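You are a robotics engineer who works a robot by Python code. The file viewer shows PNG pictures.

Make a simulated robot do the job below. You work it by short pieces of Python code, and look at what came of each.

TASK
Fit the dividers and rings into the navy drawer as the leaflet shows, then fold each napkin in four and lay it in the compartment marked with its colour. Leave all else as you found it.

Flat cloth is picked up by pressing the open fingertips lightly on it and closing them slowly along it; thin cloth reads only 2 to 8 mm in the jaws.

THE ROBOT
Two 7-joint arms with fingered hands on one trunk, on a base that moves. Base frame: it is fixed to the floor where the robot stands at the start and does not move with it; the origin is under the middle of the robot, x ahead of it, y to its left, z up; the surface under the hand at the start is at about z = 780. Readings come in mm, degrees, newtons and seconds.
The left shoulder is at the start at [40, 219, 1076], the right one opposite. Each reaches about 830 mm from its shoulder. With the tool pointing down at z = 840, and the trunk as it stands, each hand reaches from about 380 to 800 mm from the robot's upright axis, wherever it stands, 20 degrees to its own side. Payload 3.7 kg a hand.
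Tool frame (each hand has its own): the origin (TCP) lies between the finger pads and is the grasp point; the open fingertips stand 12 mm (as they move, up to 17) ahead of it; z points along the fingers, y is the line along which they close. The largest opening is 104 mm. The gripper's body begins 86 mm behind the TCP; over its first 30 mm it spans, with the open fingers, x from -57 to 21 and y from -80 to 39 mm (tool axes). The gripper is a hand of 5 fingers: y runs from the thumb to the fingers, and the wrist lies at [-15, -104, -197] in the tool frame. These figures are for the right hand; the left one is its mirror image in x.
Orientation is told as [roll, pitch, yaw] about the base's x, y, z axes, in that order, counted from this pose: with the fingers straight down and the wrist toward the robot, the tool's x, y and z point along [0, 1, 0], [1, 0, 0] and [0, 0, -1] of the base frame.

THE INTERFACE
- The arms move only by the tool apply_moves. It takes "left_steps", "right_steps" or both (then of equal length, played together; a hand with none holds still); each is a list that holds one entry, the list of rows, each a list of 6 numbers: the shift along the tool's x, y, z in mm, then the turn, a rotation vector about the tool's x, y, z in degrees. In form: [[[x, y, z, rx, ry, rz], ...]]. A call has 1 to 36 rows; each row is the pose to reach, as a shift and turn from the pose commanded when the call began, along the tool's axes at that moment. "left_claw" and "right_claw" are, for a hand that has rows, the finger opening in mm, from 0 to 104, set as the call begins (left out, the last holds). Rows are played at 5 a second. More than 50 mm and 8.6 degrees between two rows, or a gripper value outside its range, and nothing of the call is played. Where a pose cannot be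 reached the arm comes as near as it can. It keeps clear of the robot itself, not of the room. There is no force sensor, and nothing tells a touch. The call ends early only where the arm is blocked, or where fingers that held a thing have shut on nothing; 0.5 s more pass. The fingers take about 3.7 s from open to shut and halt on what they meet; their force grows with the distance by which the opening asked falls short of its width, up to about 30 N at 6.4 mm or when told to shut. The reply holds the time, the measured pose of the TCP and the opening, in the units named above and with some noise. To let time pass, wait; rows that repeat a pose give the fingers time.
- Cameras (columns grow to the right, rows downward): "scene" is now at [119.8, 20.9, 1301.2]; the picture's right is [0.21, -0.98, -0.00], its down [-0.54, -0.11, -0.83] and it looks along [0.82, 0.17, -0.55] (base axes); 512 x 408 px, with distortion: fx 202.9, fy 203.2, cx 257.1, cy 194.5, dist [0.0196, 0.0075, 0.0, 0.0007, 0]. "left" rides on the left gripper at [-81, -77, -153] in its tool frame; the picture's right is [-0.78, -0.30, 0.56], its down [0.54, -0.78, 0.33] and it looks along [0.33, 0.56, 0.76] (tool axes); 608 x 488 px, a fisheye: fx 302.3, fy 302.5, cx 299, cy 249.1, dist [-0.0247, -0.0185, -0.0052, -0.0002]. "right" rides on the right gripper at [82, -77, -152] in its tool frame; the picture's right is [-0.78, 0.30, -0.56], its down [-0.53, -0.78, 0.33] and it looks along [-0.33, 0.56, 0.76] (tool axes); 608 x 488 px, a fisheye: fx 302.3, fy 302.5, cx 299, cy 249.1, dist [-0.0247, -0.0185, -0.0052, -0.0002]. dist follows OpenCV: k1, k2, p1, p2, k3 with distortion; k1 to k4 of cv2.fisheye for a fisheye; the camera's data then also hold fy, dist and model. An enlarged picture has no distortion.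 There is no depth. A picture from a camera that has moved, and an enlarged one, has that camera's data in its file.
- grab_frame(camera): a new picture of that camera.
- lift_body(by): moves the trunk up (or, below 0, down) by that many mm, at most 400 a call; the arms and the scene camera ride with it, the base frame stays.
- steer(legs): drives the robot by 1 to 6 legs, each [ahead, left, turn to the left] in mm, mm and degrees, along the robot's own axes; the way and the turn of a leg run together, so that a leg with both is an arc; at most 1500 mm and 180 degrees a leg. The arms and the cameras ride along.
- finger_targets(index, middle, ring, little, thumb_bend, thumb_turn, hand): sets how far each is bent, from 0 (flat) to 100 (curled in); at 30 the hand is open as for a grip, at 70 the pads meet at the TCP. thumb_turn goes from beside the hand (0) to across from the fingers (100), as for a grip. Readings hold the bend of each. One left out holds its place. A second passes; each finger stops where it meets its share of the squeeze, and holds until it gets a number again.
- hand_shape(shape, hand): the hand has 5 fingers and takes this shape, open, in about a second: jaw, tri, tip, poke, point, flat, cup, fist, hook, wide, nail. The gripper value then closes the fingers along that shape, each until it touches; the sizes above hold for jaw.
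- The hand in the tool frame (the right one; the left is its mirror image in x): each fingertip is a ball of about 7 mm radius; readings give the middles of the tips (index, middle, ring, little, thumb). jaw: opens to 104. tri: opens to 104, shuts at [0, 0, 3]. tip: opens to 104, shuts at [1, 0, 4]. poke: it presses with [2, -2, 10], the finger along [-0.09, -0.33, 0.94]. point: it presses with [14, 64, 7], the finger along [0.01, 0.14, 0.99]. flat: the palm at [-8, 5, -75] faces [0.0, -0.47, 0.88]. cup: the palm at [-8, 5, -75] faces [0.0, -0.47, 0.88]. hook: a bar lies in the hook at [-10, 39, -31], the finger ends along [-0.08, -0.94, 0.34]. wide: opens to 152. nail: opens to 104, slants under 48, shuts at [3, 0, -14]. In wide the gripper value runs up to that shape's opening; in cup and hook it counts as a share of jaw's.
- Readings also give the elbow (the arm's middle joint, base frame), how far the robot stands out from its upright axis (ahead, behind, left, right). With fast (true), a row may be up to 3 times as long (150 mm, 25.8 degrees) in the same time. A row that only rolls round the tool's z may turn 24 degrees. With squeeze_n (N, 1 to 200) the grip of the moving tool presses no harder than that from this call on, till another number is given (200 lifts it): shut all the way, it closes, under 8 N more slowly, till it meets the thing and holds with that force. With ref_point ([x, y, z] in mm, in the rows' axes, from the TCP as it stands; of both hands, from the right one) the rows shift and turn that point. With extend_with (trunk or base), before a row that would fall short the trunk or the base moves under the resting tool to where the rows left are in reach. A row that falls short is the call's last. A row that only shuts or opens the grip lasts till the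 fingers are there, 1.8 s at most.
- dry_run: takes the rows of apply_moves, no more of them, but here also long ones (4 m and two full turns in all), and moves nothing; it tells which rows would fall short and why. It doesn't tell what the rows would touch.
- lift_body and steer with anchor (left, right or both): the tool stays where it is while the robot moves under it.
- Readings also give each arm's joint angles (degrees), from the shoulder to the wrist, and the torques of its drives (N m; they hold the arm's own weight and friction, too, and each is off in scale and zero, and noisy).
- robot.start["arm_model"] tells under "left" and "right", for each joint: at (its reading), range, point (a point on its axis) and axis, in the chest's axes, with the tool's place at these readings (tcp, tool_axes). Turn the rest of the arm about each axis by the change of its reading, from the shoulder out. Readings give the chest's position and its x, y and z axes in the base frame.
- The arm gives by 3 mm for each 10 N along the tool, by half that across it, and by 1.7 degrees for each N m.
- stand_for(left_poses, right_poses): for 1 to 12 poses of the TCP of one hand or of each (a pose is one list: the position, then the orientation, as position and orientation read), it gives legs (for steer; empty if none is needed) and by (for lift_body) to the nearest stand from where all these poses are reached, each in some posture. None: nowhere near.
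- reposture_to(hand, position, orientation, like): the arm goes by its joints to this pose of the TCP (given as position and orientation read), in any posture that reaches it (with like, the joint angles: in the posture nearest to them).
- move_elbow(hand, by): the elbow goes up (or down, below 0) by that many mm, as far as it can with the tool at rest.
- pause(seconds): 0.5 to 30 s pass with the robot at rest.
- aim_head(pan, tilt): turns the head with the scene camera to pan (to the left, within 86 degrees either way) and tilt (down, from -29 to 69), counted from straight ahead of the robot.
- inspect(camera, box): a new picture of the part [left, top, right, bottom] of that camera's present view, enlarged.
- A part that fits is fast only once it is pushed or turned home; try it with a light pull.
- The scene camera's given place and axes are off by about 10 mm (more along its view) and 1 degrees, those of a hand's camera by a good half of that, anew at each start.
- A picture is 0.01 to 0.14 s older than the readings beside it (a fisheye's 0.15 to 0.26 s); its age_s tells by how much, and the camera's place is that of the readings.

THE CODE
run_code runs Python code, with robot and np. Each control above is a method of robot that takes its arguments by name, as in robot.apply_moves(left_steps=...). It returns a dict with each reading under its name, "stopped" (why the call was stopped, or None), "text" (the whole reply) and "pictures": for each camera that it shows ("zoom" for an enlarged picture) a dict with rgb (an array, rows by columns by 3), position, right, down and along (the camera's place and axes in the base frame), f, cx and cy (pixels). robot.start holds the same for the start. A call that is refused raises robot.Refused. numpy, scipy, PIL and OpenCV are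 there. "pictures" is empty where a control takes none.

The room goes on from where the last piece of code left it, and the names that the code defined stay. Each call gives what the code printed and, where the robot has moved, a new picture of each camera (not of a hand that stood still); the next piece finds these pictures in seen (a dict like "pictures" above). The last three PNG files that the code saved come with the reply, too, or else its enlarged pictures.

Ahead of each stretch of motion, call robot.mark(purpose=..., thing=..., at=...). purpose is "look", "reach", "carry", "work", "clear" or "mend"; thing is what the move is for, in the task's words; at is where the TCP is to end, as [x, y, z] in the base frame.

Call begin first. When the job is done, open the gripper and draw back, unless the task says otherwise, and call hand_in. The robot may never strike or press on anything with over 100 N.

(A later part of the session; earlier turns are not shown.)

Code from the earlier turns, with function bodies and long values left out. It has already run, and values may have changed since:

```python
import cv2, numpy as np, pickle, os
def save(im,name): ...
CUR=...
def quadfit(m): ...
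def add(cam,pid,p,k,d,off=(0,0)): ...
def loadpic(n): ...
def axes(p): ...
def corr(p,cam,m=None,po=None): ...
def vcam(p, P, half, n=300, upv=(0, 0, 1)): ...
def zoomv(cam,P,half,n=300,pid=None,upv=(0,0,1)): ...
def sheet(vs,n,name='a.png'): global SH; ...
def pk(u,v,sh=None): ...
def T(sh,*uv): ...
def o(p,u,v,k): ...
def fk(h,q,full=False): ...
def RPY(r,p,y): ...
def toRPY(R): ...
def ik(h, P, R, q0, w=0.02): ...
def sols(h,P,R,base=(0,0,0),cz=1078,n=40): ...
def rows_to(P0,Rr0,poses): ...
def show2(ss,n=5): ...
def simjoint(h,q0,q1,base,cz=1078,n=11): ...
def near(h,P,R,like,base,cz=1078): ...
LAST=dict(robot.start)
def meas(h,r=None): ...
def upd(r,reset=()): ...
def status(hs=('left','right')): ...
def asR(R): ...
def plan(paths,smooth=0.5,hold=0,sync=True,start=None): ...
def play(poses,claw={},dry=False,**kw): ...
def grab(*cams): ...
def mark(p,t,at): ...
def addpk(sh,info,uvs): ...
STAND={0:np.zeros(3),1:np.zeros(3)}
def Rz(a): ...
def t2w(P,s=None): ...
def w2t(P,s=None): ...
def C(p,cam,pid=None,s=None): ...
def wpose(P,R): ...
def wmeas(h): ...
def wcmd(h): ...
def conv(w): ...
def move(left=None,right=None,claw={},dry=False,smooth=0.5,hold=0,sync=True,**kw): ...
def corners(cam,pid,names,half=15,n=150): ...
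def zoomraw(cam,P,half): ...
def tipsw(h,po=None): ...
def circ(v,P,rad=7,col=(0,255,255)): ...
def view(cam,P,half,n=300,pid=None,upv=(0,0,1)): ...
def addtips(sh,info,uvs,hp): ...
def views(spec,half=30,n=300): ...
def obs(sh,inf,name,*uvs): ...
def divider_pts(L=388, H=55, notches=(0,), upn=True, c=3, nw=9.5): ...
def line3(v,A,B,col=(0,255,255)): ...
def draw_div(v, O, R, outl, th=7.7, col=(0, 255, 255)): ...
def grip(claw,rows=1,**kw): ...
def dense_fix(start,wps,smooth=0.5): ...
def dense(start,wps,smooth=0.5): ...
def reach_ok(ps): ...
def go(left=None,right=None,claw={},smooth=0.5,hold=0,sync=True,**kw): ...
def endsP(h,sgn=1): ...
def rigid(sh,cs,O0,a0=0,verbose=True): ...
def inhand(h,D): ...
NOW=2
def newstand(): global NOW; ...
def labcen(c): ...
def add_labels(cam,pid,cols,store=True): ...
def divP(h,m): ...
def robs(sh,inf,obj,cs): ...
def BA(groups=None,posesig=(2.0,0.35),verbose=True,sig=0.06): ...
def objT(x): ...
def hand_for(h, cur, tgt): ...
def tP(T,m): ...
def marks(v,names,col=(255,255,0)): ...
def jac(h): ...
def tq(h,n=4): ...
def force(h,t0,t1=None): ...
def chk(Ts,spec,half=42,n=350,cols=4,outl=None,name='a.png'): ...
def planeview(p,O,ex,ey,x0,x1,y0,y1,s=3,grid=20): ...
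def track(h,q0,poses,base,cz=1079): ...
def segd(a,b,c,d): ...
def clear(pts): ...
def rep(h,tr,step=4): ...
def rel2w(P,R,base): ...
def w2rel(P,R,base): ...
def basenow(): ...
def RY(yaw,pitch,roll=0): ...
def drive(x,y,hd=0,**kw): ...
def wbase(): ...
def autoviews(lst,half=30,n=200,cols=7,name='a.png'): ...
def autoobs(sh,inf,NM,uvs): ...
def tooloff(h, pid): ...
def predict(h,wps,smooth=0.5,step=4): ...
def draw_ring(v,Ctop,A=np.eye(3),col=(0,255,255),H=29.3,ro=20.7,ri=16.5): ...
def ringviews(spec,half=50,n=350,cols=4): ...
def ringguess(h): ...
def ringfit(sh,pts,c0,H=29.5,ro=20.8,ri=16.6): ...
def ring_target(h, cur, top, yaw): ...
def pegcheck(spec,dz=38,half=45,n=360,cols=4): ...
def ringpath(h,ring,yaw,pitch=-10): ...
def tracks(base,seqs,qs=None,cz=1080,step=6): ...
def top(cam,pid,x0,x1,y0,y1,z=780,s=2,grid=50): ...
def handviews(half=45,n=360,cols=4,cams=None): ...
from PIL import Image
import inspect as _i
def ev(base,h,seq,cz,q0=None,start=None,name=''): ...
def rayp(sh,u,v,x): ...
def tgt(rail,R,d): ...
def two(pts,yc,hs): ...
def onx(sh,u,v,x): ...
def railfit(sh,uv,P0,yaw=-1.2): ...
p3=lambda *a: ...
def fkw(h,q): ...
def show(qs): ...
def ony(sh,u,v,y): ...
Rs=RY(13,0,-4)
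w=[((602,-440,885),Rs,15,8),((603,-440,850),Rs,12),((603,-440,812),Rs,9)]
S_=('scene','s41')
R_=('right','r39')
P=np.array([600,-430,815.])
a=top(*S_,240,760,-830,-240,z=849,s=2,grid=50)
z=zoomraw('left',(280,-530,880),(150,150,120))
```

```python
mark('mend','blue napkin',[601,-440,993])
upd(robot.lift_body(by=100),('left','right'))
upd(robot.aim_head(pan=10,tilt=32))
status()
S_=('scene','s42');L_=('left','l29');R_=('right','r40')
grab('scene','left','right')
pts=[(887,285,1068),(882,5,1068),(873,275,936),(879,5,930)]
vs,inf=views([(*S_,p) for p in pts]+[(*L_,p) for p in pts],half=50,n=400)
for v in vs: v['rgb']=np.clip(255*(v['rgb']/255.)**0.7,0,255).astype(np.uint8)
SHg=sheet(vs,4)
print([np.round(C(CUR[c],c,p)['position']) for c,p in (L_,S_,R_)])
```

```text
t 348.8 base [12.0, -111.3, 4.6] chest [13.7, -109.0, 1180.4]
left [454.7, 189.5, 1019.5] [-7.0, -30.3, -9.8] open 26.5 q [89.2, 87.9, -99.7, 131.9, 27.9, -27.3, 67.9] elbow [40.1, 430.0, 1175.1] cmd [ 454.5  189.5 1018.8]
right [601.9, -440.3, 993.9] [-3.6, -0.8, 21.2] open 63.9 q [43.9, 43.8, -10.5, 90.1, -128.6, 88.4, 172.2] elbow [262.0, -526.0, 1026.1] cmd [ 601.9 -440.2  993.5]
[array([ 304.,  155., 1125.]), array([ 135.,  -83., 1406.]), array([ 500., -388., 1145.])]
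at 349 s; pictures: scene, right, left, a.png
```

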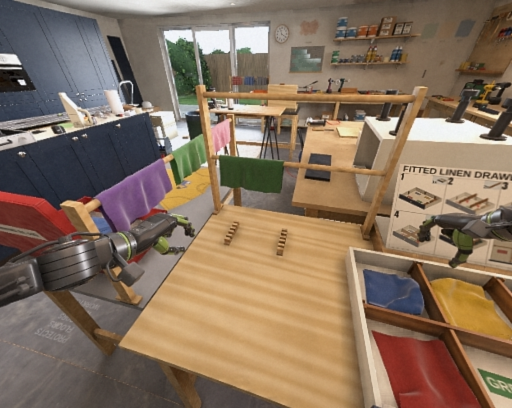

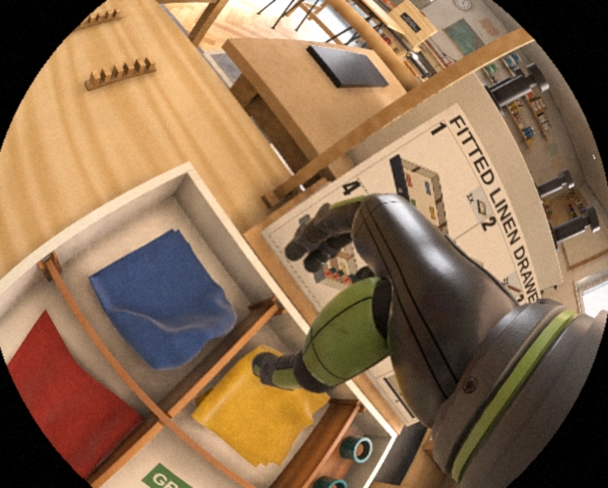

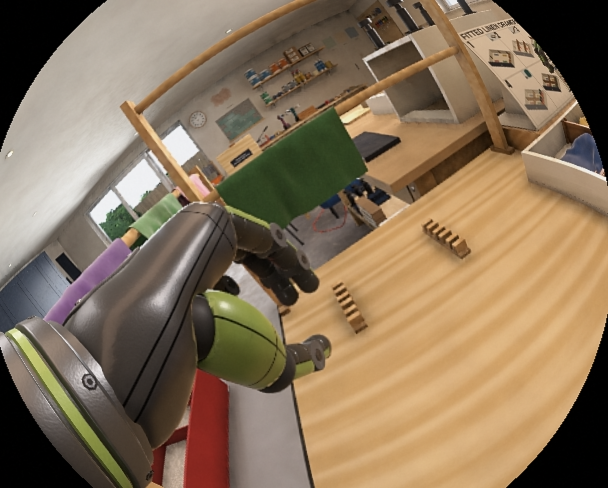

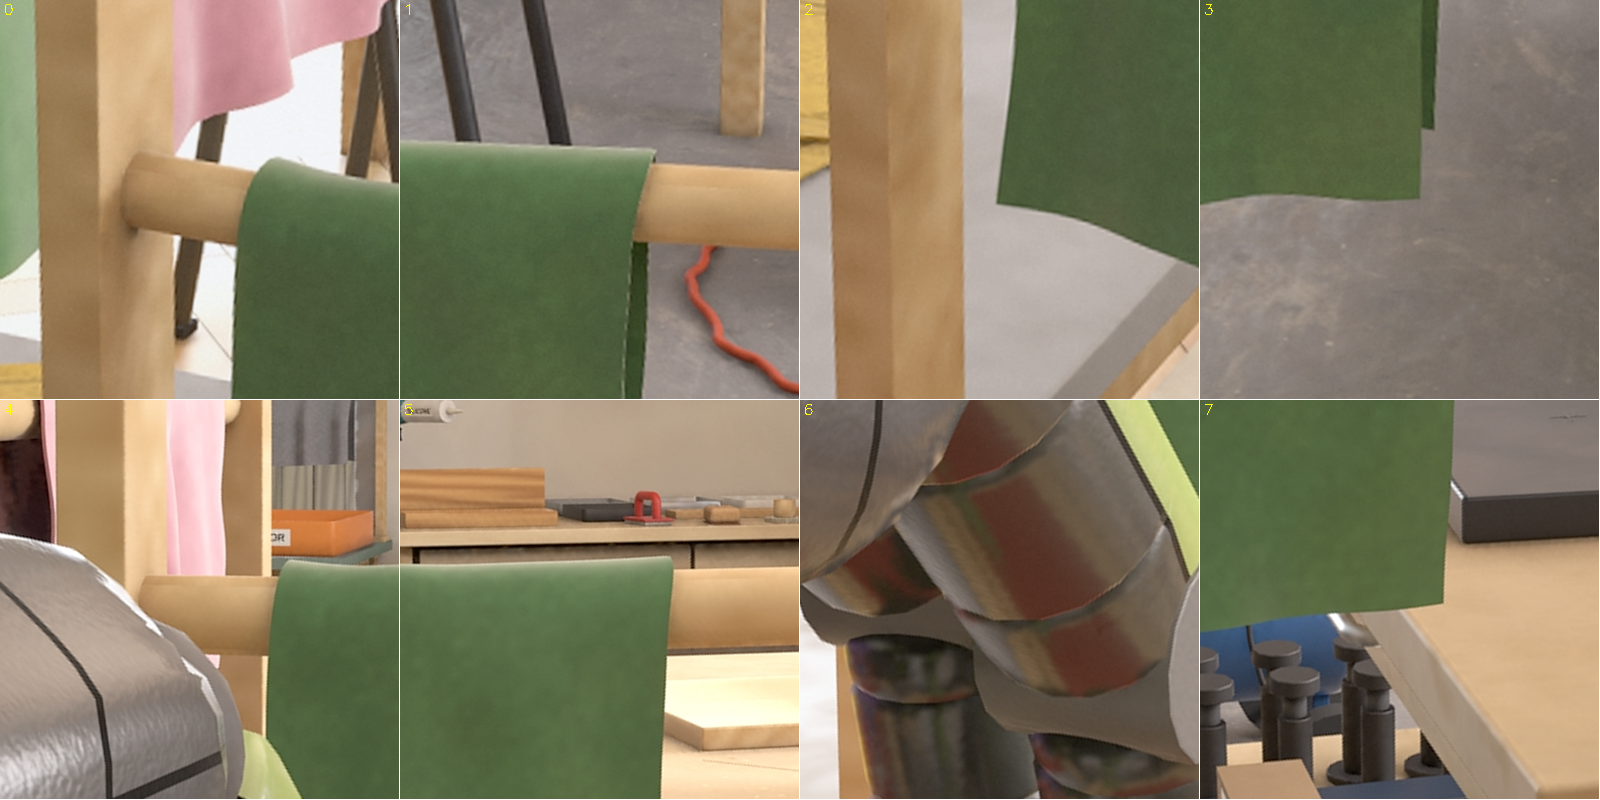

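```python
print('left edge',T(SHg,(243,208),(272,615)),'right edge',T(SHg,(642,203),(670,608)))
print('rail end',T(SHg,(138,190),(150,614)),'post corner',T(SHg,(100,100),(123,500)))
print('hem R',T(SHg,(1420,198),(1443,603)),'back hem R',onx(SHg,1434,129,890),onx(SHg,1434,129,897))
print('hem L',onx(SHg,997,203,875))
print(railfit(SHg,[(190,162),(190,237),(200,575),(200,655)],(887,290,1068)),railfit(SHg,[(720,167),(720,245),(720,567),(720,649)],(882,-20,1068)))
base=basenow();cz=LAST['chest position'][2]
RL=RY(-1.4,-32,2);RR=RY(-1.4,-32,11)
railL=np.array([887.5,240,1067.5]);railR=np.array([882.5,32,1068.3])
G=(160,-110,10);B=tuple(wbase())
pl=rel2w(*w2rel(tgt(railL,RL,62),RL,G),B);pr=rel2w(*w2rel(tgt(railR,RR,62),RR,G),B)
print(pl[0],pr[0])
q1=np.array(LAST['right_joint angles'])
Rb=Rz(base[2]);c=np.array([base[0],base[1],cz])
for seed in ([100,20,-95,70,45,-55,70],[80,15,-70,70,20,-70,75]):
    q2,e=ik('right',Rb.T@(w2t(pr[0])-c),Rb.T@pr[1],seed);print(np.round(q2),e)
    for s in np.linspace(0,1,11):
        q_=q1+(q2-q1)*s;P_,A_=fkw('right',q_);pts=fk('right',q_,True)[2]@Rb.T+c
        print(np.round(P_),np.round(A_[:,2],2),'el',np.round(pts[3]),'wr',np.round(pts[5]))
```

```text
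left edge (array([ 884.28,  268.94, 1067.11]), [3.5, 3.5]) right edge (array([ 873.55,   -8.43, 1068.84]), [3.3, 3.3])
rail end (array([ 887.66,  300.34, 1065.79]), [2.8, 2.8]) post corner (array([ 872.38,  303.07, 1095.  ]), [2.4, 2.4])
hem R (array([871.35,  -2.24, 933.22]), [2.7, 2.7]) back hem R [890.    -2.27 944.65] [897.    -1.52 940.36]
hem L [875.   276.81 933.65]
(array([ 896.7,  290. , 1063.2]), array([-0.4, -0.4,  0.5,  0.5])) (array([ 889.6,  -20. , 1064.5]), array([0.1, 0. , 0.8, 0.9]))
[ 738.5   173.85 1120.05] [ 713.77  -42.47 1119.91]
[ 99.  10. -95.  73.  31. -66.  91.] 0.00010947980595796027
[ 602. -440.  992.] [ 0.04 -0.05 -1.  ] el [ 263. -526. 1026.] wr [ 503. -481. 1189.]
[ 634. -323. 1030.] [ 0.22  0.19 -0.96] el [ 286. -508. 1033.] wr [ 523. -434. 1189.]
[ 642. -218. 1086.] [ 0.31  0.46 -0.83] el [ 307. -489. 1044.] wr [ 538. -385. 1193.]
[ 637. -136. 1151.] [ 0.34  0.68 -0.65] el [ 327. -470. 1059.] wr [ 548. -336. 1198.]
[ 635.  -79. 1210.] [ 0.34  0.82 -0.45] el [ 345. -450. 1077.] wr [ 552. -287. 1205.]
[ 644.  -40. 1253.] [ 0.38  0.88 -0.3 ] el [ 359. -430. 1098.] wr [ 551. -240. 1211.]
[ 664.  -13. 1271.] [ 0.45  0.86 -0.24] el [ 371. -410. 1121.] wr [ 547. -196. 1217.]
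[ 691.    4. 1259.] [ 0.55  0.78 -0.29] el [ 380. -391. 1146.] wr [ 540. -157. 1221.]
[ 713.    8. 1223.] [ 0.62  0.64 -0.45] el [ 385. -371. 1172.] wr [ 532. -123. 1224.]
[ 723.   -6. 1171.] [ 0.63  0.42 -0.65] el [ 387. -353. 1199.] wr [ 524.  -95. 1225.]
[ 713.  -43. 1120.] [ 0.54  0.13 -0.83] el [ 385. -334. 1226.] wr [ 518.  -73. 1226.]
[ 84.   8. -71.  73.  17. -72.  76.] 1.3841939443249715e-06
[ 602. -440.  992.] [ 0.04 -0.05 -1.  ] el [ 263. -526. 1026.] wr [ 503. -481. 1189.]
[ 639. -335. 1029.] [ 0.25  0.17 -0.95] el [ 282. -508. 1028.] wr [ 521. -443. 1186.]
[ 656. -241. 1087.] [ 0.39  0.44 -0.81] el [ 301. -489. 1034.] wr [ 536. -402. 1186.]
[ 661. -170. 1155.] [ 0.47  0.65 -0.59] el [ 318. -470. 1042.] wr [ 547. -359. 1188.]
[ 667. -124. 1218.] [ 0.52  0.77 -0.37] el [ 334. -450. 1052.] wr [ 554. -315. 1193.]
[ 681.  -98. 1265.] [ 0.59  0.79 -0.19] el [ 349. -429. 1065.] wr [ 557. -271. 1199.]
[ 704.  -81. 1285.] [ 0.67  0.73 -0.12] el [ 361. -408. 1080.] wr [ 555. -228. 1206.]
[ 729.  -67. 1275.] [ 0.75  0.64 -0.19] el [ 371. -388. 1097.] wr [ 550. -185. 1212.]
[ 745.  -52. 1237.] [ 0.78  0.51 -0.37] el [ 379. -367. 1115.] wr [ 542. -145. 1218.]
[ 741.  -42. 1181.] [ 0.71  0.35 -0.61] el [ 385. -346. 1134.] wr [ 531. -107. 1223.]
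[ 713.  -43. 1120.] [ 0.54  0.13 -0.83] el [ 388. -325. 1153.] wr [ 518.  -73. 1226.]
at 349 s; pictures: none, as the robot has not moved
```

```python
RL=RY(-1.4,-20,3);RR=RY(-1.4,-20,12)
railL=np.array([887.5,236,1067.5]);railR=np.array([882.5,24,1068.3])
G=(162,-110,10);B=tuple(wbase())
pl=rel2w(*w2rel(tgt(railL,RL,62),RL,G),B);pr=rel2w(*w2rel(tgt(railR,RR,62),RR,G),B)
q2,e=ik('right',Rb.T@(w2t(pr[0])-c),Rb.T@pr[1],[102,12,-98,68,40,-58,80]);print(np.round(q2),e,pr[0],pl[0])
for s in np.linspace(0,1,6):
    P_,A_=fkw('right',q1+(q2-q1)*s);print(np.round(P_))
Lw=[((590,185,1085),RY(-8,-24,-2),35),(pl[0],pl[1],30)]
ql,st=ev(B,'left',Lw,cz,start=wcmd('left'),name='pre')
ev(G,'left',[(tgt(railL,RL,3),RL,10)],cz,ql,(tgt(railL,RL,62),RL),'pinch')
ev(G,'right',[(tgt(railR,RR,3),RR,10)],cz,q2,(tgt(railR,RR,62),RR),'pinch')
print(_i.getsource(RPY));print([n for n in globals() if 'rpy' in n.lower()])
```

```text
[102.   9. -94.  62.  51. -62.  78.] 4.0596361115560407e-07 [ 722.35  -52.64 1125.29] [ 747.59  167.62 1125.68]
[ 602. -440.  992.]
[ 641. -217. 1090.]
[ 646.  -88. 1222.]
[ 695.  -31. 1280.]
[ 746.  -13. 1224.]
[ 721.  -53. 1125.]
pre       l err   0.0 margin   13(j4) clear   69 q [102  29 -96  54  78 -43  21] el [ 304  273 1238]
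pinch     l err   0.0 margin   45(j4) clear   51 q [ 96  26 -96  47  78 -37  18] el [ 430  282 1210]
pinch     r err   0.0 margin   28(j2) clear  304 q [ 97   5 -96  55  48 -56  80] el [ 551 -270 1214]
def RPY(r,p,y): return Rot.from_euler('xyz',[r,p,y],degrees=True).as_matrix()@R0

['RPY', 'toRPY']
at 349 s; pictures: none, as the robot has not moved
```

```python
mark('reach','green napkin',tgt(railR,RR,62))
Rt=Rz(-STAND[NOW][2])@pr[1]
r=upd(robot.reposture_to(hand='right',position=[float(a) for a in w2t(pr[0])],orientation=[float(a) for a in toRPY(Rt)],like=[float(a) for a in q2]),('right',))
status()
if not r['stopped'] and LAST['right_joint angles'][5]<0:
    go(left=Lw,claw={'left':56})
    status()
```

```text
t 354.0 base [12.0, -111.3, 4.6] chest [14.1, -108.1, 1180.9]
left [454.7, 190.2, 1019.2] [-7.1, -30.3, -9.8] open 26.5 q [89.2, 87.9, -99.8, 132.0, 27.8, -27.2, 68.0] elbow [40.1, 430.0, 1175.1] cmd [ 454.5  189.5 1018.8]
right [721.6, -53.1, 1125.4] [11.9, -20.1, -6.8] open 63.9 q [99.8, 8.9, -89.8, 62.5, 47.6, -64.1, 77.2] elbow [383.9, -328.0, 1233.0] cmd [ 721.6  -53.1 1125.4]
t 357.5 base [12.0, -111.3, 4.6] chest [15.0, -108.2, 1181.0]
left [746.3, 167.8, 1127.4] [3.0, -20.3, -6.8] open 54.5 q [100.9, 30.0, -91.9, 55.5, 74.7, -44.0, 21.5] elbow [302.2, 276.0, 1232.0] cmd [ 746.77  167.43 1125.68]
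right [721.7, -53.6, 1125.5] [11.9, -20.1, -6.8] open 63.9 q [99.9, 9.0, -89.8, 62.8, 47.6, -64.2, 77.4] elbow [383.9, -329.1, 1234.0] cmd [ 721.6  -53.1 1125.4]
at 358 s; pictures: scene, right, left
```

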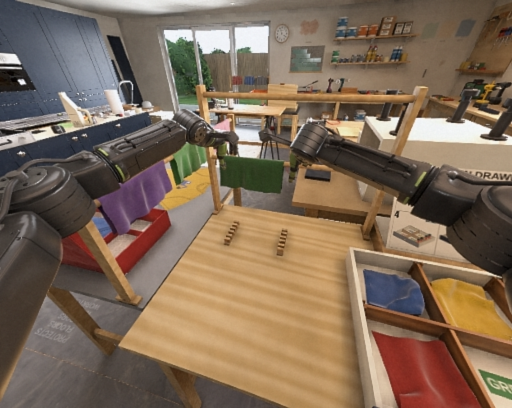

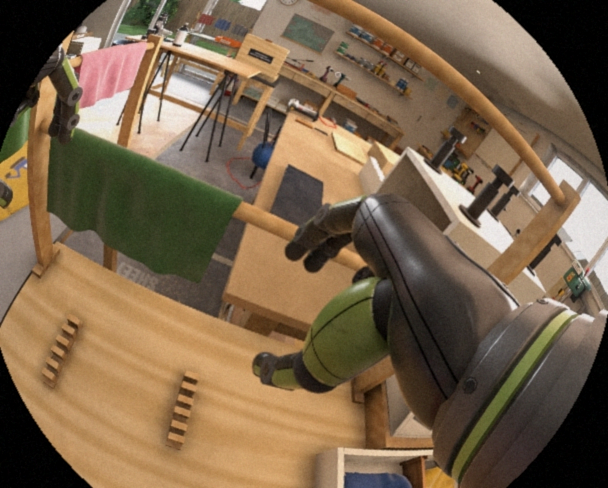

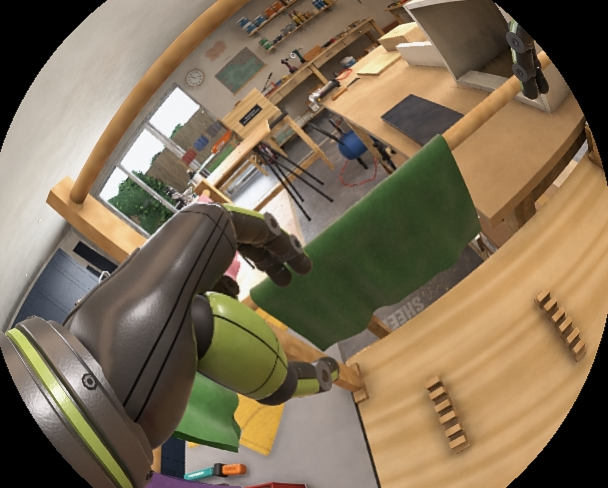

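```python
mark('reach','green napkin',tgt(railL,RL,62))
drive(G[0]-1,G[1],9.3)
status()
S_=('scene','s43');L_=('left','l30');R_=('right','r41')
grab('scene','left','right')
pts=[(887,270,1068),(882,-7,1068)]
vs,inf=views([(*L_,pts[0]),(*S_,pts[0]),(*R_,pts[0]),(*R_,pts[1]),(*S_,pts[1]),(*L_,pts[1])],half=50,n=480)
SHg=sheet(vs,3)
```

```text
base [ 158.7 -107.4    9.4]
t 359.5 base [159.7, -112.2, 9.4] chest [158.7, -107.4, 1181.1]
left [866.4, 226.6, 1127.5] [2.9, -20.1, -2.0] open 54.5 q [100.8, 29.5, -91.7, 54.6, 75.1, -44.2, 21.0] elbow [417.0, 295.1, 1232.0] cmd [ 866.4  226.6 1127.5]
right [859.7, 4.5, 1125.2] [11.9, -20.1, -2.1] open 63.9 q [99.8, 9.1, -89.7, 62.7, 47.6, -64.0, 77.3] elbow [546.0, -300.1, 1233.1] cmd [ 859.7    4.5 1125.2]
at 359 s; pictures: scene, right, left, a.png
```

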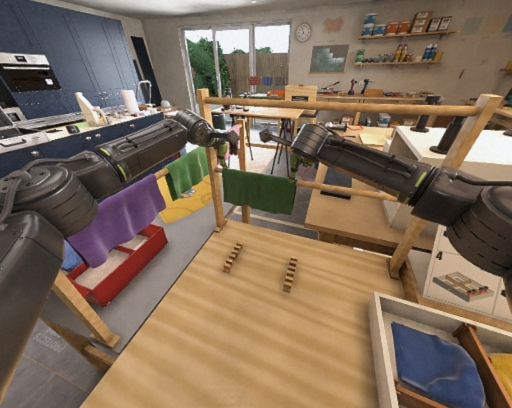

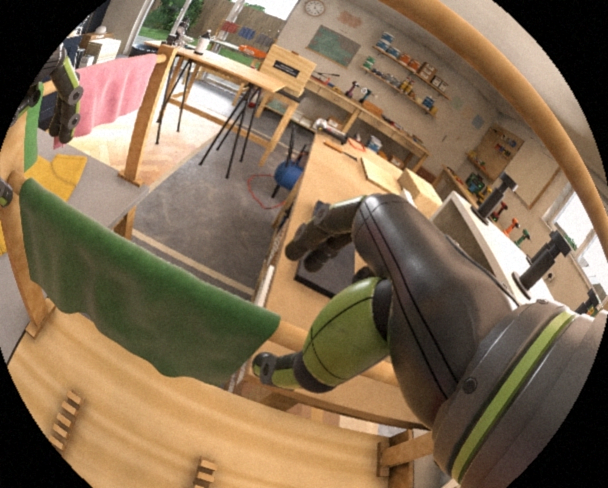

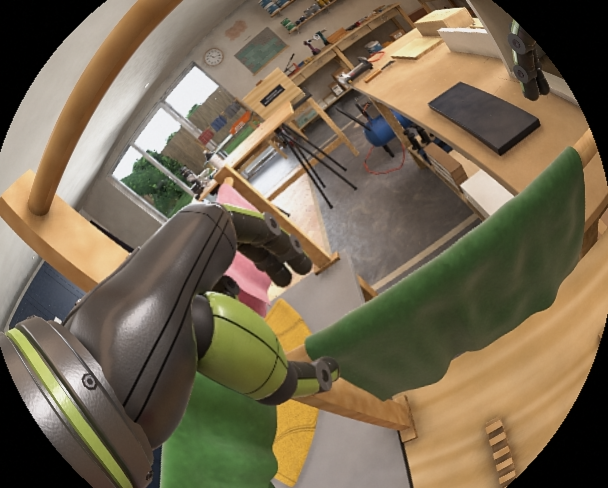

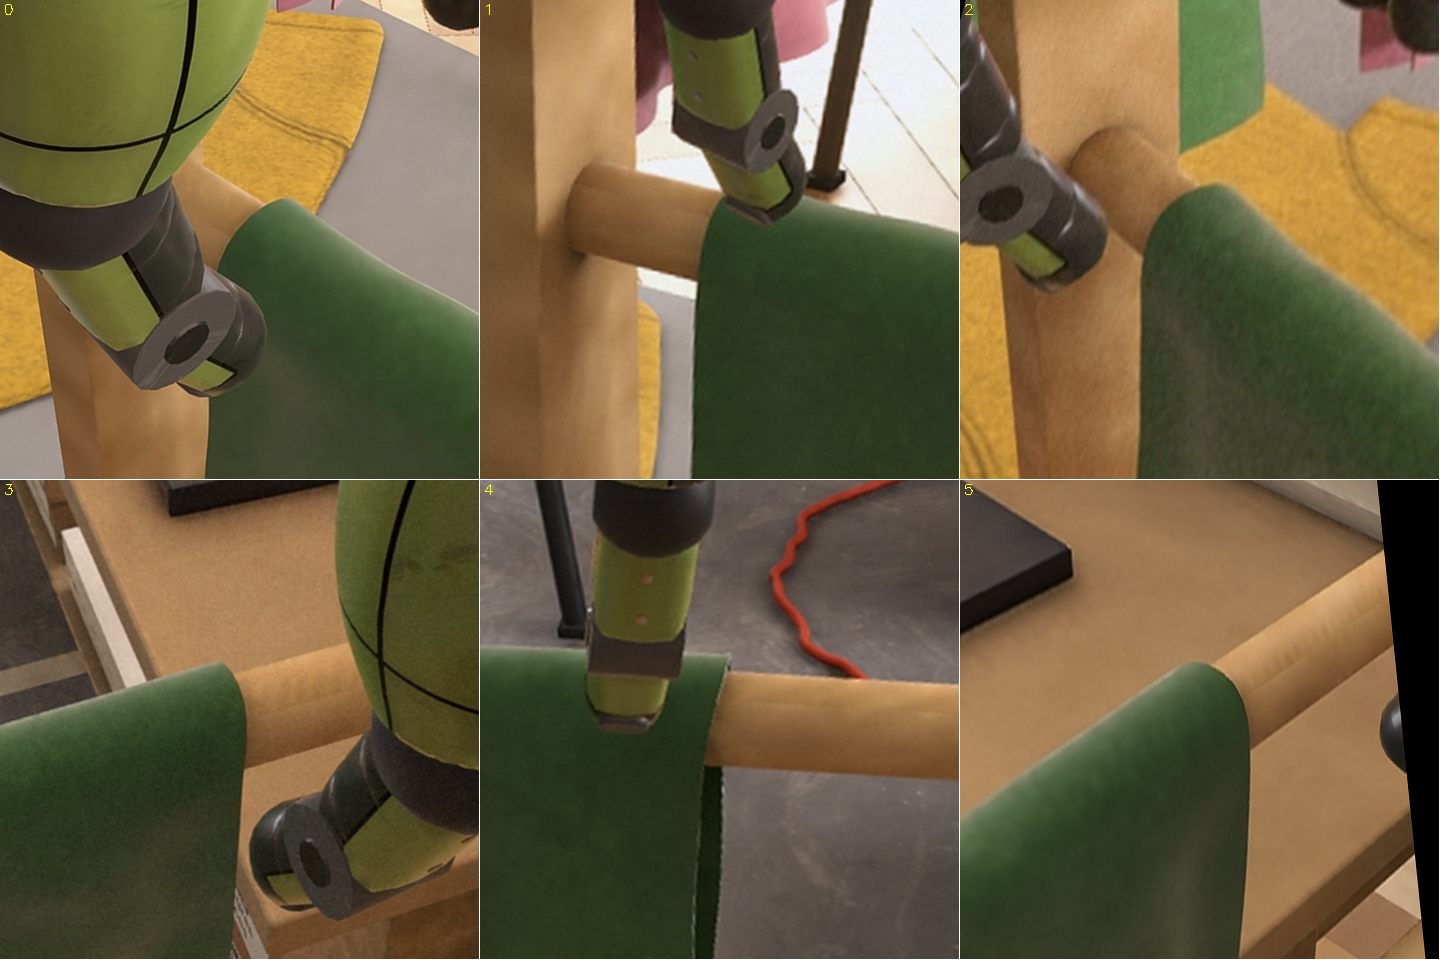

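```python
a=railfit(SHg,[(235,186),(660,176),(660,269),(1170,155),(1120,240)],(887,280,1068));print(a)
b=railfit(SHg,[(290,656),(300,752),(830,678),(830,771),(1280,619),(1320,701)],(882,-20,1068));print(b)
print('edges',T(SHg,(243,228),(703,235),(1160,218)),T(SHg,(243,712),(716,718),(1240,703)))
print('post',T(SHg,(537,100),(1020,120)),onx(SHg,537,100,872),onx(SHg,636,100,904),onx(SHg,1179,80,904))
```

```text
(array([ 884.6,  280. , 1070.1]), array([ 0. , -0.3, -0.2,  0.7,  0.6]))
(array([ 879. ,  -20. , 1070.1]), array([ 1.1, -0.8, -0.2, -0.1, -0.8,  1. ]))
edges (array([ 880.52,  269.34, 1074.68]), [4.6, 2.5, 3.6]) (array([ 874.28,   -7.27, 1075.61]), [3.3, 2.5, 2.4])
post (array([ 859.31,  294.56, 1100.27]), [4.9, 4.9]) [ 872.    304.75 1098.14] [ 904.    300.04 1086.85] [ 904.    302.17 1085.56]
at 359 s; pictures: none, as the robot has not moved
```

```python
railL=np.array([883.8,236,1070.1]);railR=np.array([879.8,24,1070.1])
mark('reach','green napkin',tgt(railL,RL,3.5))
go(left=[(tgt(railL,RL,32),RL,12),(tgt(railL,RL,3.5),RL,8)],right=[(tgt(railR,RR,32),RR,12),(tgt(railR,RR,3.5),RR,8)],claw={'right':55})
status()
TQ={h:np.array(LAST[h+'_joint torques']) for h in('left','right')}
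ok=all(np.linalg.norm(wmeas(h)[0]-wcmd(h)[0])<3 for h in TQ)
if ok:
    grip({'left':0,'right':0},rows=2,squeeze_n=6)
    status();print([np.round(force(h,TQ[h]),1) for h in TQ])
    for h in TQ:
        t=tipsw(h);print(h,'gap',np.linalg.norm((t[0]+t[1])/2-t[4])-14)
S_=('scene','s44');L_=('left','l31');R_=('right','r42')
grab('scene','left','right')
vs,inf=views([(*L_,railL),(*S_,railL),(*R_,railL),(*R_,railR),(*S_,railR),(*L_,railR)],half=75,n=480)
SHg=sheet(vs,3)
```

```text
t 361.3 base [159.7, -112.2, 9.4] chest [158.5, -107.8, 1181.1]
left [882.0, 235.1, 1073.1] [2.9, -20.0, -1.5] open 54.5 q [94.8, 27.6, -91.2, 49.7, 73.5, -38.8, 19.4] elbow [427.1, 286.9, 1202.8] cmd [ 881.81  235.59 1073.38]
right [877.4, 21.9, 1073.8] [11.8, -20.2, -1.6] open 54.9 q [94.2, 4.5, -90.7, 54.7, 43.6, -58.2, 77.5] elbow [547.0, -274.0, 1202.0] cmd [ 877.72   23.05 1073.32]
t 364.4 base [159.7, -112.2, 9.4] chest [158.3, -108.2, 1181.4]
left [882.5, 235.0, 1077.0] [2.9, -20.4, -1.5] open 10.6 q [95.0, 27.6, -91.1, 49.7, 73.4, -38.7, 19.5] elbow [426.0, 287.3, 1204.0] cmd [ 881.81  235.59 1073.38]
right [878.6, 21.6, 1074.7] [11.9, -20.3, -1.7] open 14.2 q [94.2, 4.4, -90.7, 54.4, 43.5, -58.1, 77.5] elbow [547.0, -273.3, 1201.9] cmd [ 877.72   23.05 1073.32]
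[array([-0.7,  0.6,  5.7]), array([4.8, 0.5, 0.8])]
left gap 16.931092770867245
right gap 20.12480769176574
at 369 s; pictures: scene, right, left, a.png
```

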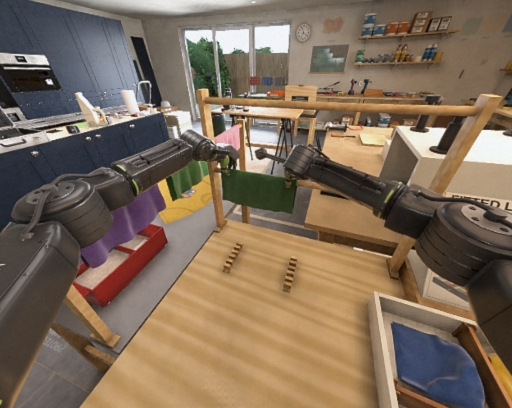

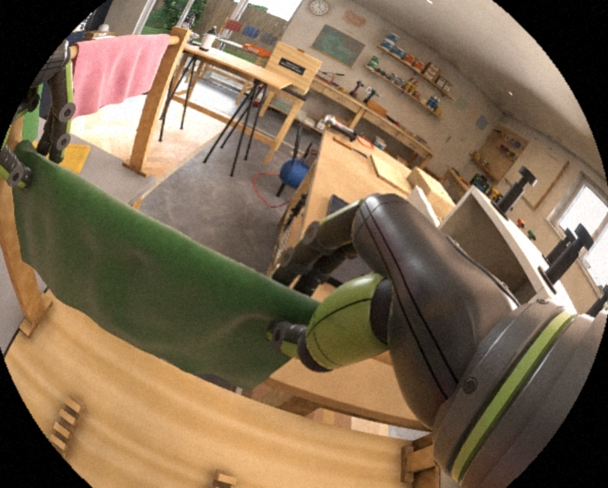

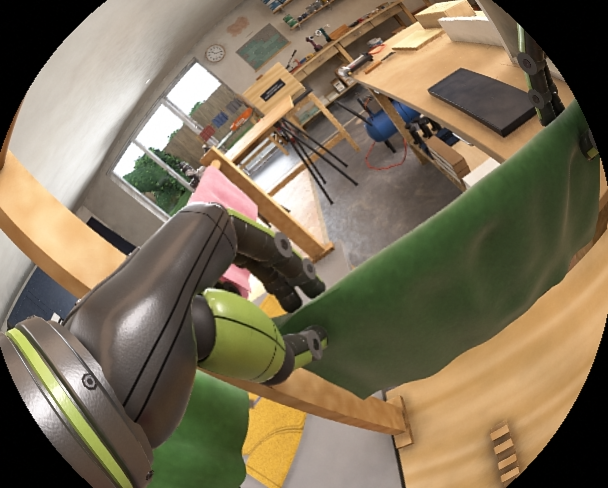

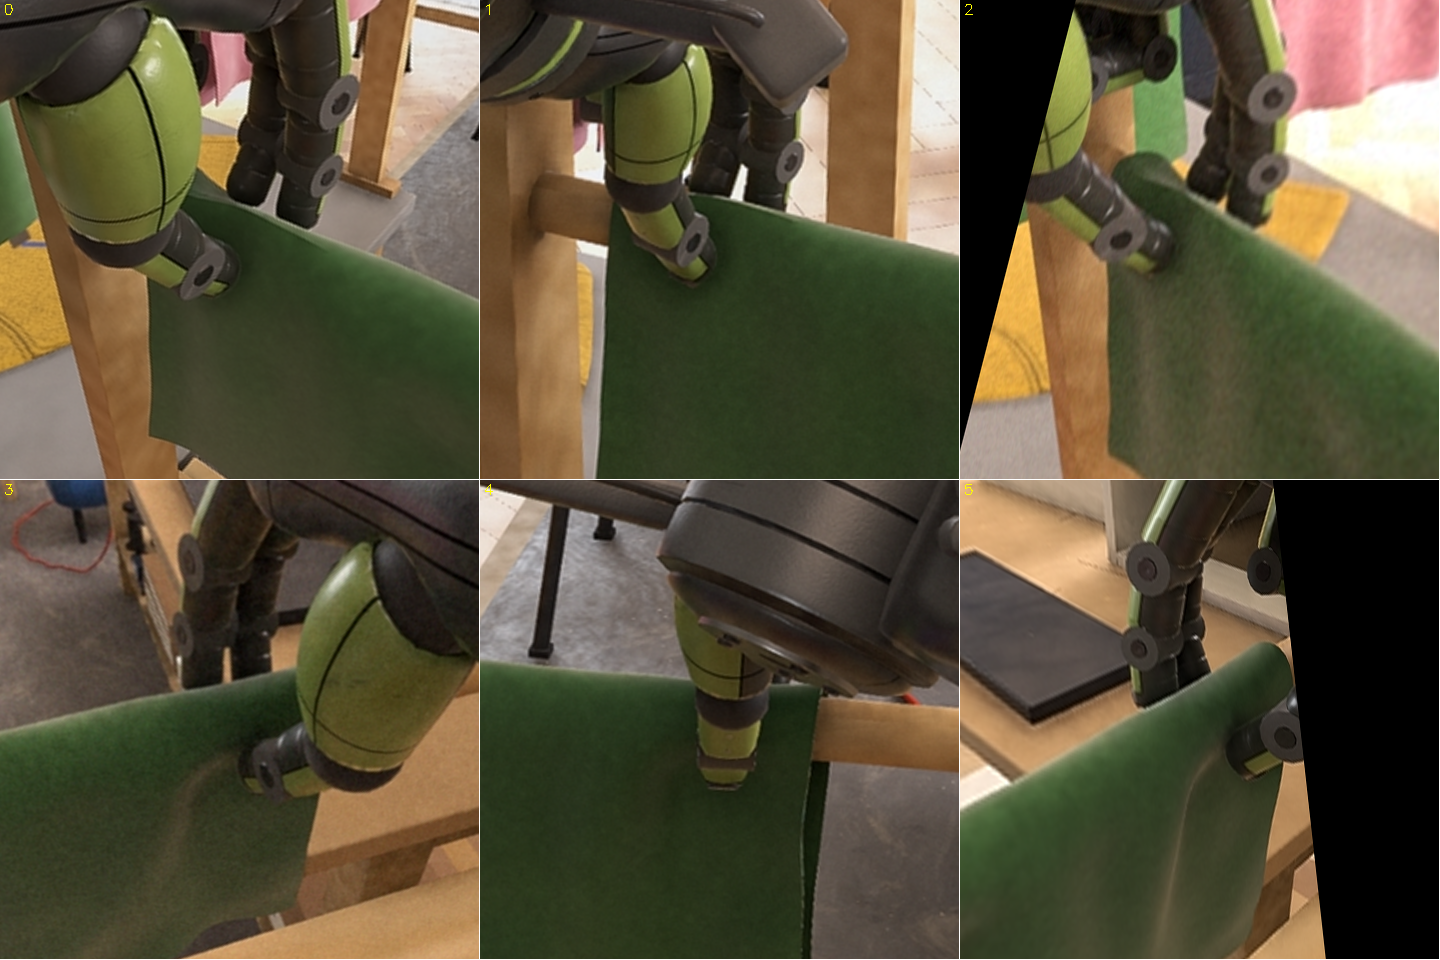

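```python
mark('work','green napkin',tgt(railL,RL,34))
r=go(left=[(tgt(railL,RL,21),RL,1.5),(tgt(railL,RL,34),RL,4)],right=[(tgt(railR,RR,21),RR,1.5),(tgt(railR,RR,34),RR,4)],claw={'left':0,'right':0},squeeze_n=8)
status()
S_=('scene','s45');L_=('left','l32');R_=('right','r43')
grab('scene','left','right')
pl,pr=wmeas('left')[0],wmeas('right')[0]
vs,inf=views([(*L_,pl),(*S_,pl),(*R_,pl),(*R_,pr),(*S_,pr),(*L_,pr)],half=60,n=480)
SHg=sheet(vs,3)
Lw=[((850,228,1135),RY(-1.4,-22,2),12),((808,210,1178),RY(0,-25,-2),17),((765,185,1185),RY(3,-28,-6),18)]
Rw=[((846,12,1135),RY(-1.4,-22,11),12),((810,-6,1178),RY(0,-25,9),17),((777,-31,1185),RY(3,-28,7),18)]
predict('left',Lw,step=4)
```

```text
t 373.4 base [159.8, -112.2, 9.4] chest [158.4, -108.0, 1180.5]
left [871.5, 233.5, 1101.8] [2.9, -20.1, -1.5] open 7.2 q [98.6, 29.4, -92.9, 53.4, 74.6, -41.4, 21.2] elbow [419.0, 295.1, 1220.0] cmd [ 871.36  234.25 1102.01]
right [868.3, 16.1, 1101.3] [11.8, -20.1, -1.6] open 8.1 q [97.6, 6.5, -91.0, 58.5, 46.4, -60.8, 77.4] elbow [547.0, -284.8, 1220.0] cmd [ 867.36   16.96 1101.35]
left min clear 36 max err 0.0
   q [ 99.  30. -93.  54.  75. -42.  21.] elbow [ 418.  298. 1222.] clear 44
   q [103.  36. -93.  66.  71. -44.  29.] elbow [ 394.  324. 1238.] clear 36
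   q [107.  44. -92.  83.  65. -48.  43.] elbow [ 358.  355. 1249.] clear 38
   q [107.  48. -91.  94.  59. -50.  54.] elbow [ 340.  369. 1247.] clear 40
at 374 s; pictures: scene, right, left, a.png
```

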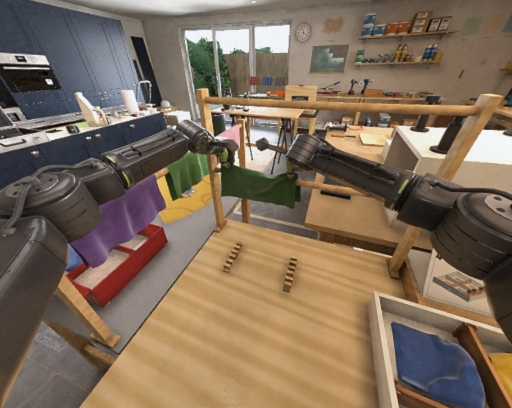

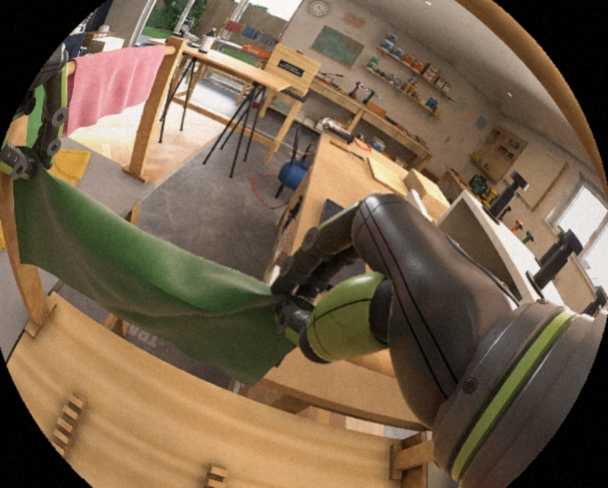

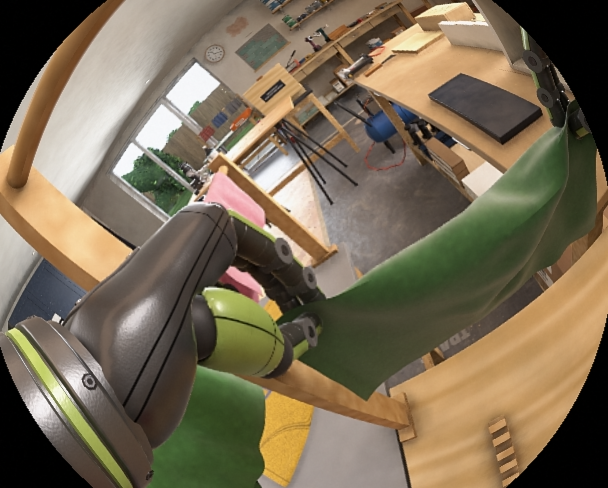

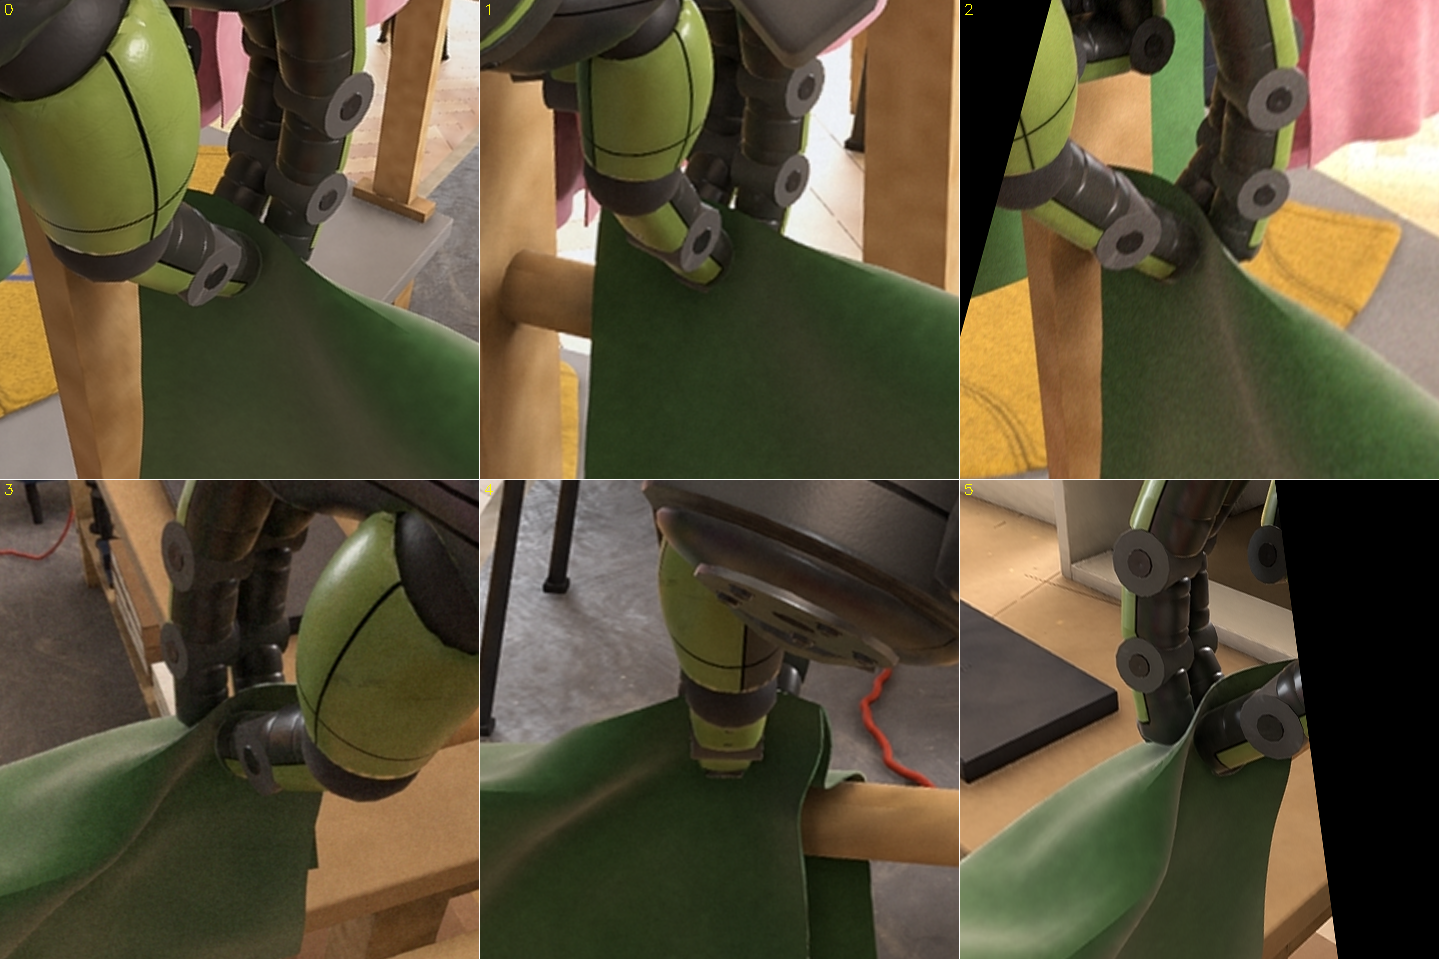

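```python
mark('carry','green napkin',[645,0,950])
Lw=[((850,226,1135),RY(-1.4,-22,2),12),((810,200,1180),RY(0,-25,-2),17),((775,165,1190),RY(3,-28,-6),18)]
Rw=[((846,9,1135),RY(-1.4,-22,11),12),((812,-17,1180),RY(0,-25,9),17),((787,-52,1190),RY(3,-28,7),18)]
go(left=Lw,right=Rw,claw={'left':0,'right':0},squeeze_n=11)
status()
if LAST['left_elbow'][2]>1225:
    drive(14,-110,4.8)
    upd(robot.lift_body(by=-100),('left','right'))
    upd(robot.aim_head(pan=0,tilt=45))
    status()
grab('scene','left','right');z=zoomraw('scene',(wmeas('left')[0]+wmeas('right')[0])/2-[0,0,60],(10,190,110));save(np.array(Image.fromarray(z['rgb']).resize((int(z['rgb'].shape[1]*2),int(z['rgb'].shape[0]*2)))),'z1.png')
```

```text
t 376.9 base [159.7, -112.2, 9.4] chest [158.0, -108.1, 1180.5]
left [775.1, 164.1, 1189.5] [-5.9, -27.9, 3.1] open 4.1 q [107.0, 44.0, -90.1, 91.5, 58.0, -51.3, 55.2] elbow [357.0, 353.0, 1249.0] cmd [ 774.18  164.8  1190.  ]
right [786.6, -52.4, 1189.6] [7.2, -27.8, 2.9] open 5.0 q [107.3, 24.2, -89.0, 92.5, 44.6, -74.9, 81.5] elbow [531.9, -383.9, 1267.1] cmd [ 786.07  -52.21 1190.  ]
base [  15.6 -111.8    4.8]
t 382.5 base [15.5, -114.4, 4.8] chest [15.7, -111.8, 1079.9]
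left [651.9, 112.1, 1088.7] [-5.9, -27.8, -1.5] open 4.1 q [107.1, 44.3, -90.2, 91.6, 58.1, -51.2, 55.1] elbow [247.9, 335.1, 1148.9] cmd [ 652.1  111.7 1089.1]
right [645.4, -105.2, 1088.3] [6.8, -28.0, -1.5] open 5.0 q [107.5, 24.1, -89.1, 92.8, 44.2, -75.3, 81.5] elbow [364.8, -414.0, 1168.0] cmd [ 645.3 -105.2 1089.2]
at 382 s; pictures: scene, right, left, z1.png
```

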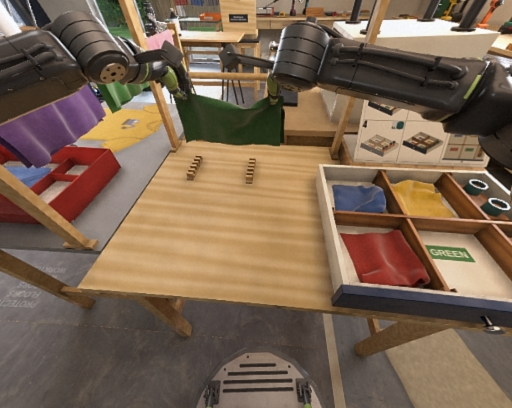

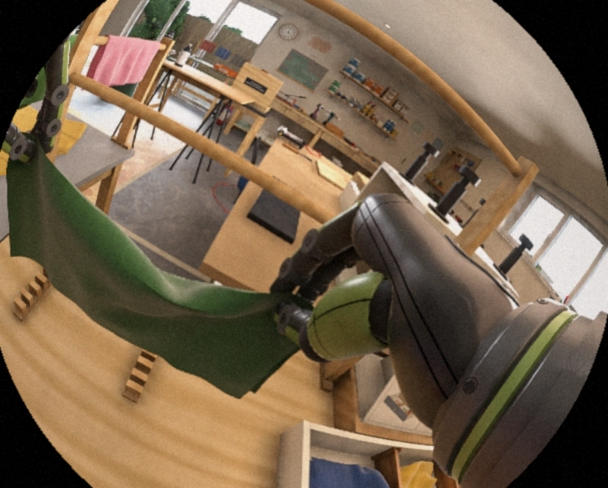

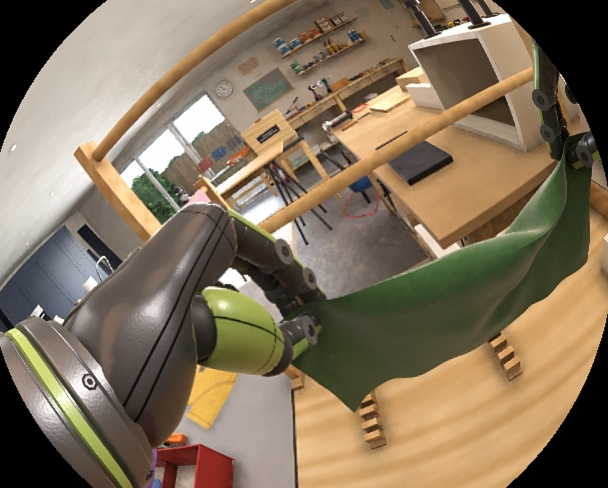

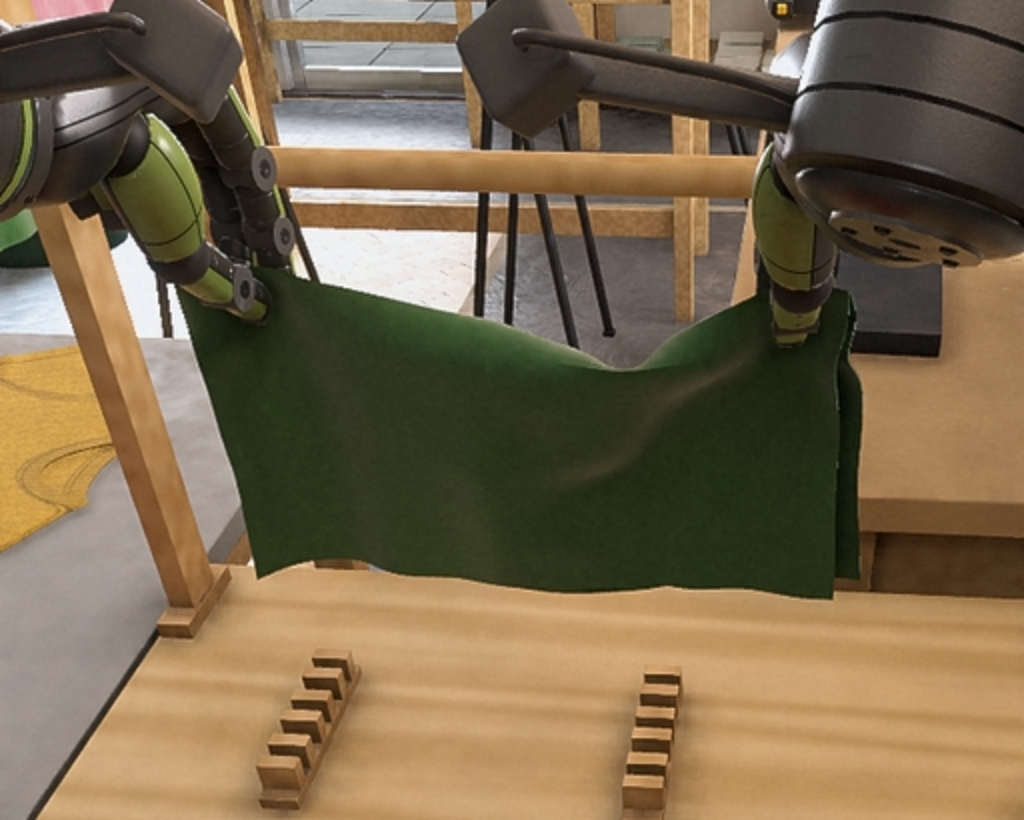

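```python
yc=0;hs=113
mark('work','green napkin',[462,0,805])
L1,R1=two([(645,1020,-31,7,20),(645,952,-32,7,20),(622,925,-32,7,15),(583,899,-33,7,16),(488,820,-38,7,16),(462,805,-40,7,12)],yc,hs)
predict('left',L1,step=20);predict('right',R1,step=20)
go(left=L1,right=R1)
status()
S_=('scene','s46');L_=('left','l33');R_=('right','r44')
grab('scene','left','right')
save(top(*S_,400,700,-200,200,z=782,s=3,grid=50),'a.png')
```

```text
left min clear 63 max err 0.0
   q [107.  44. -90.  92.  58. -51.  56.] elbow [ 249.  336. 1148.] clear 68
   q [ 61.  63. -94. 128. -21. -56. 104.] elbow [152. 396. 999.] clear 138
   q [ 54.  65. -96. 130. -33. -59. 109.] elbow [135. 399. 988.] clear 159
right min clear 466 max err 0.0
   q [107.  24. -89.  93.  44. -75.  82.] elbow [ 366. -414. 1167.] clear 466
   q [  76.   25. -112.  124.   -9.  -99.  114.] elbow [ 367. -422. 1000.] clear 482
   q [  72.   23. -117.  125.  -16. -105.  116.] elbow [ 364. -409.  978.] clear 489
t 388.5 base [15.5, -114.4, 4.8] chest [14.8, -111.8, 1079.2]
left [460.1, 114.5, 805.2] [-7.1, -40.2, 0.0] open 4.1 q [53.0, 65.5, -94.6, 129.9, -33.8, -58.4, 109.0] elbow [130.1, 399.0, 986.2] cmd [461.15 112.95 805.  ]
right [460.4, -113.0, 804.8] [6.9, -40.0, 0.1] open 5.0 q [71.4, 23.0, -116.2, 125.0, -16.2, -105.2, 115.6] elbow [361.0, -411.0, 974.0] cmd [ 461.04 -113.05  805.  ]
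at 388 s; pictures: scene, right, left, a.png
```

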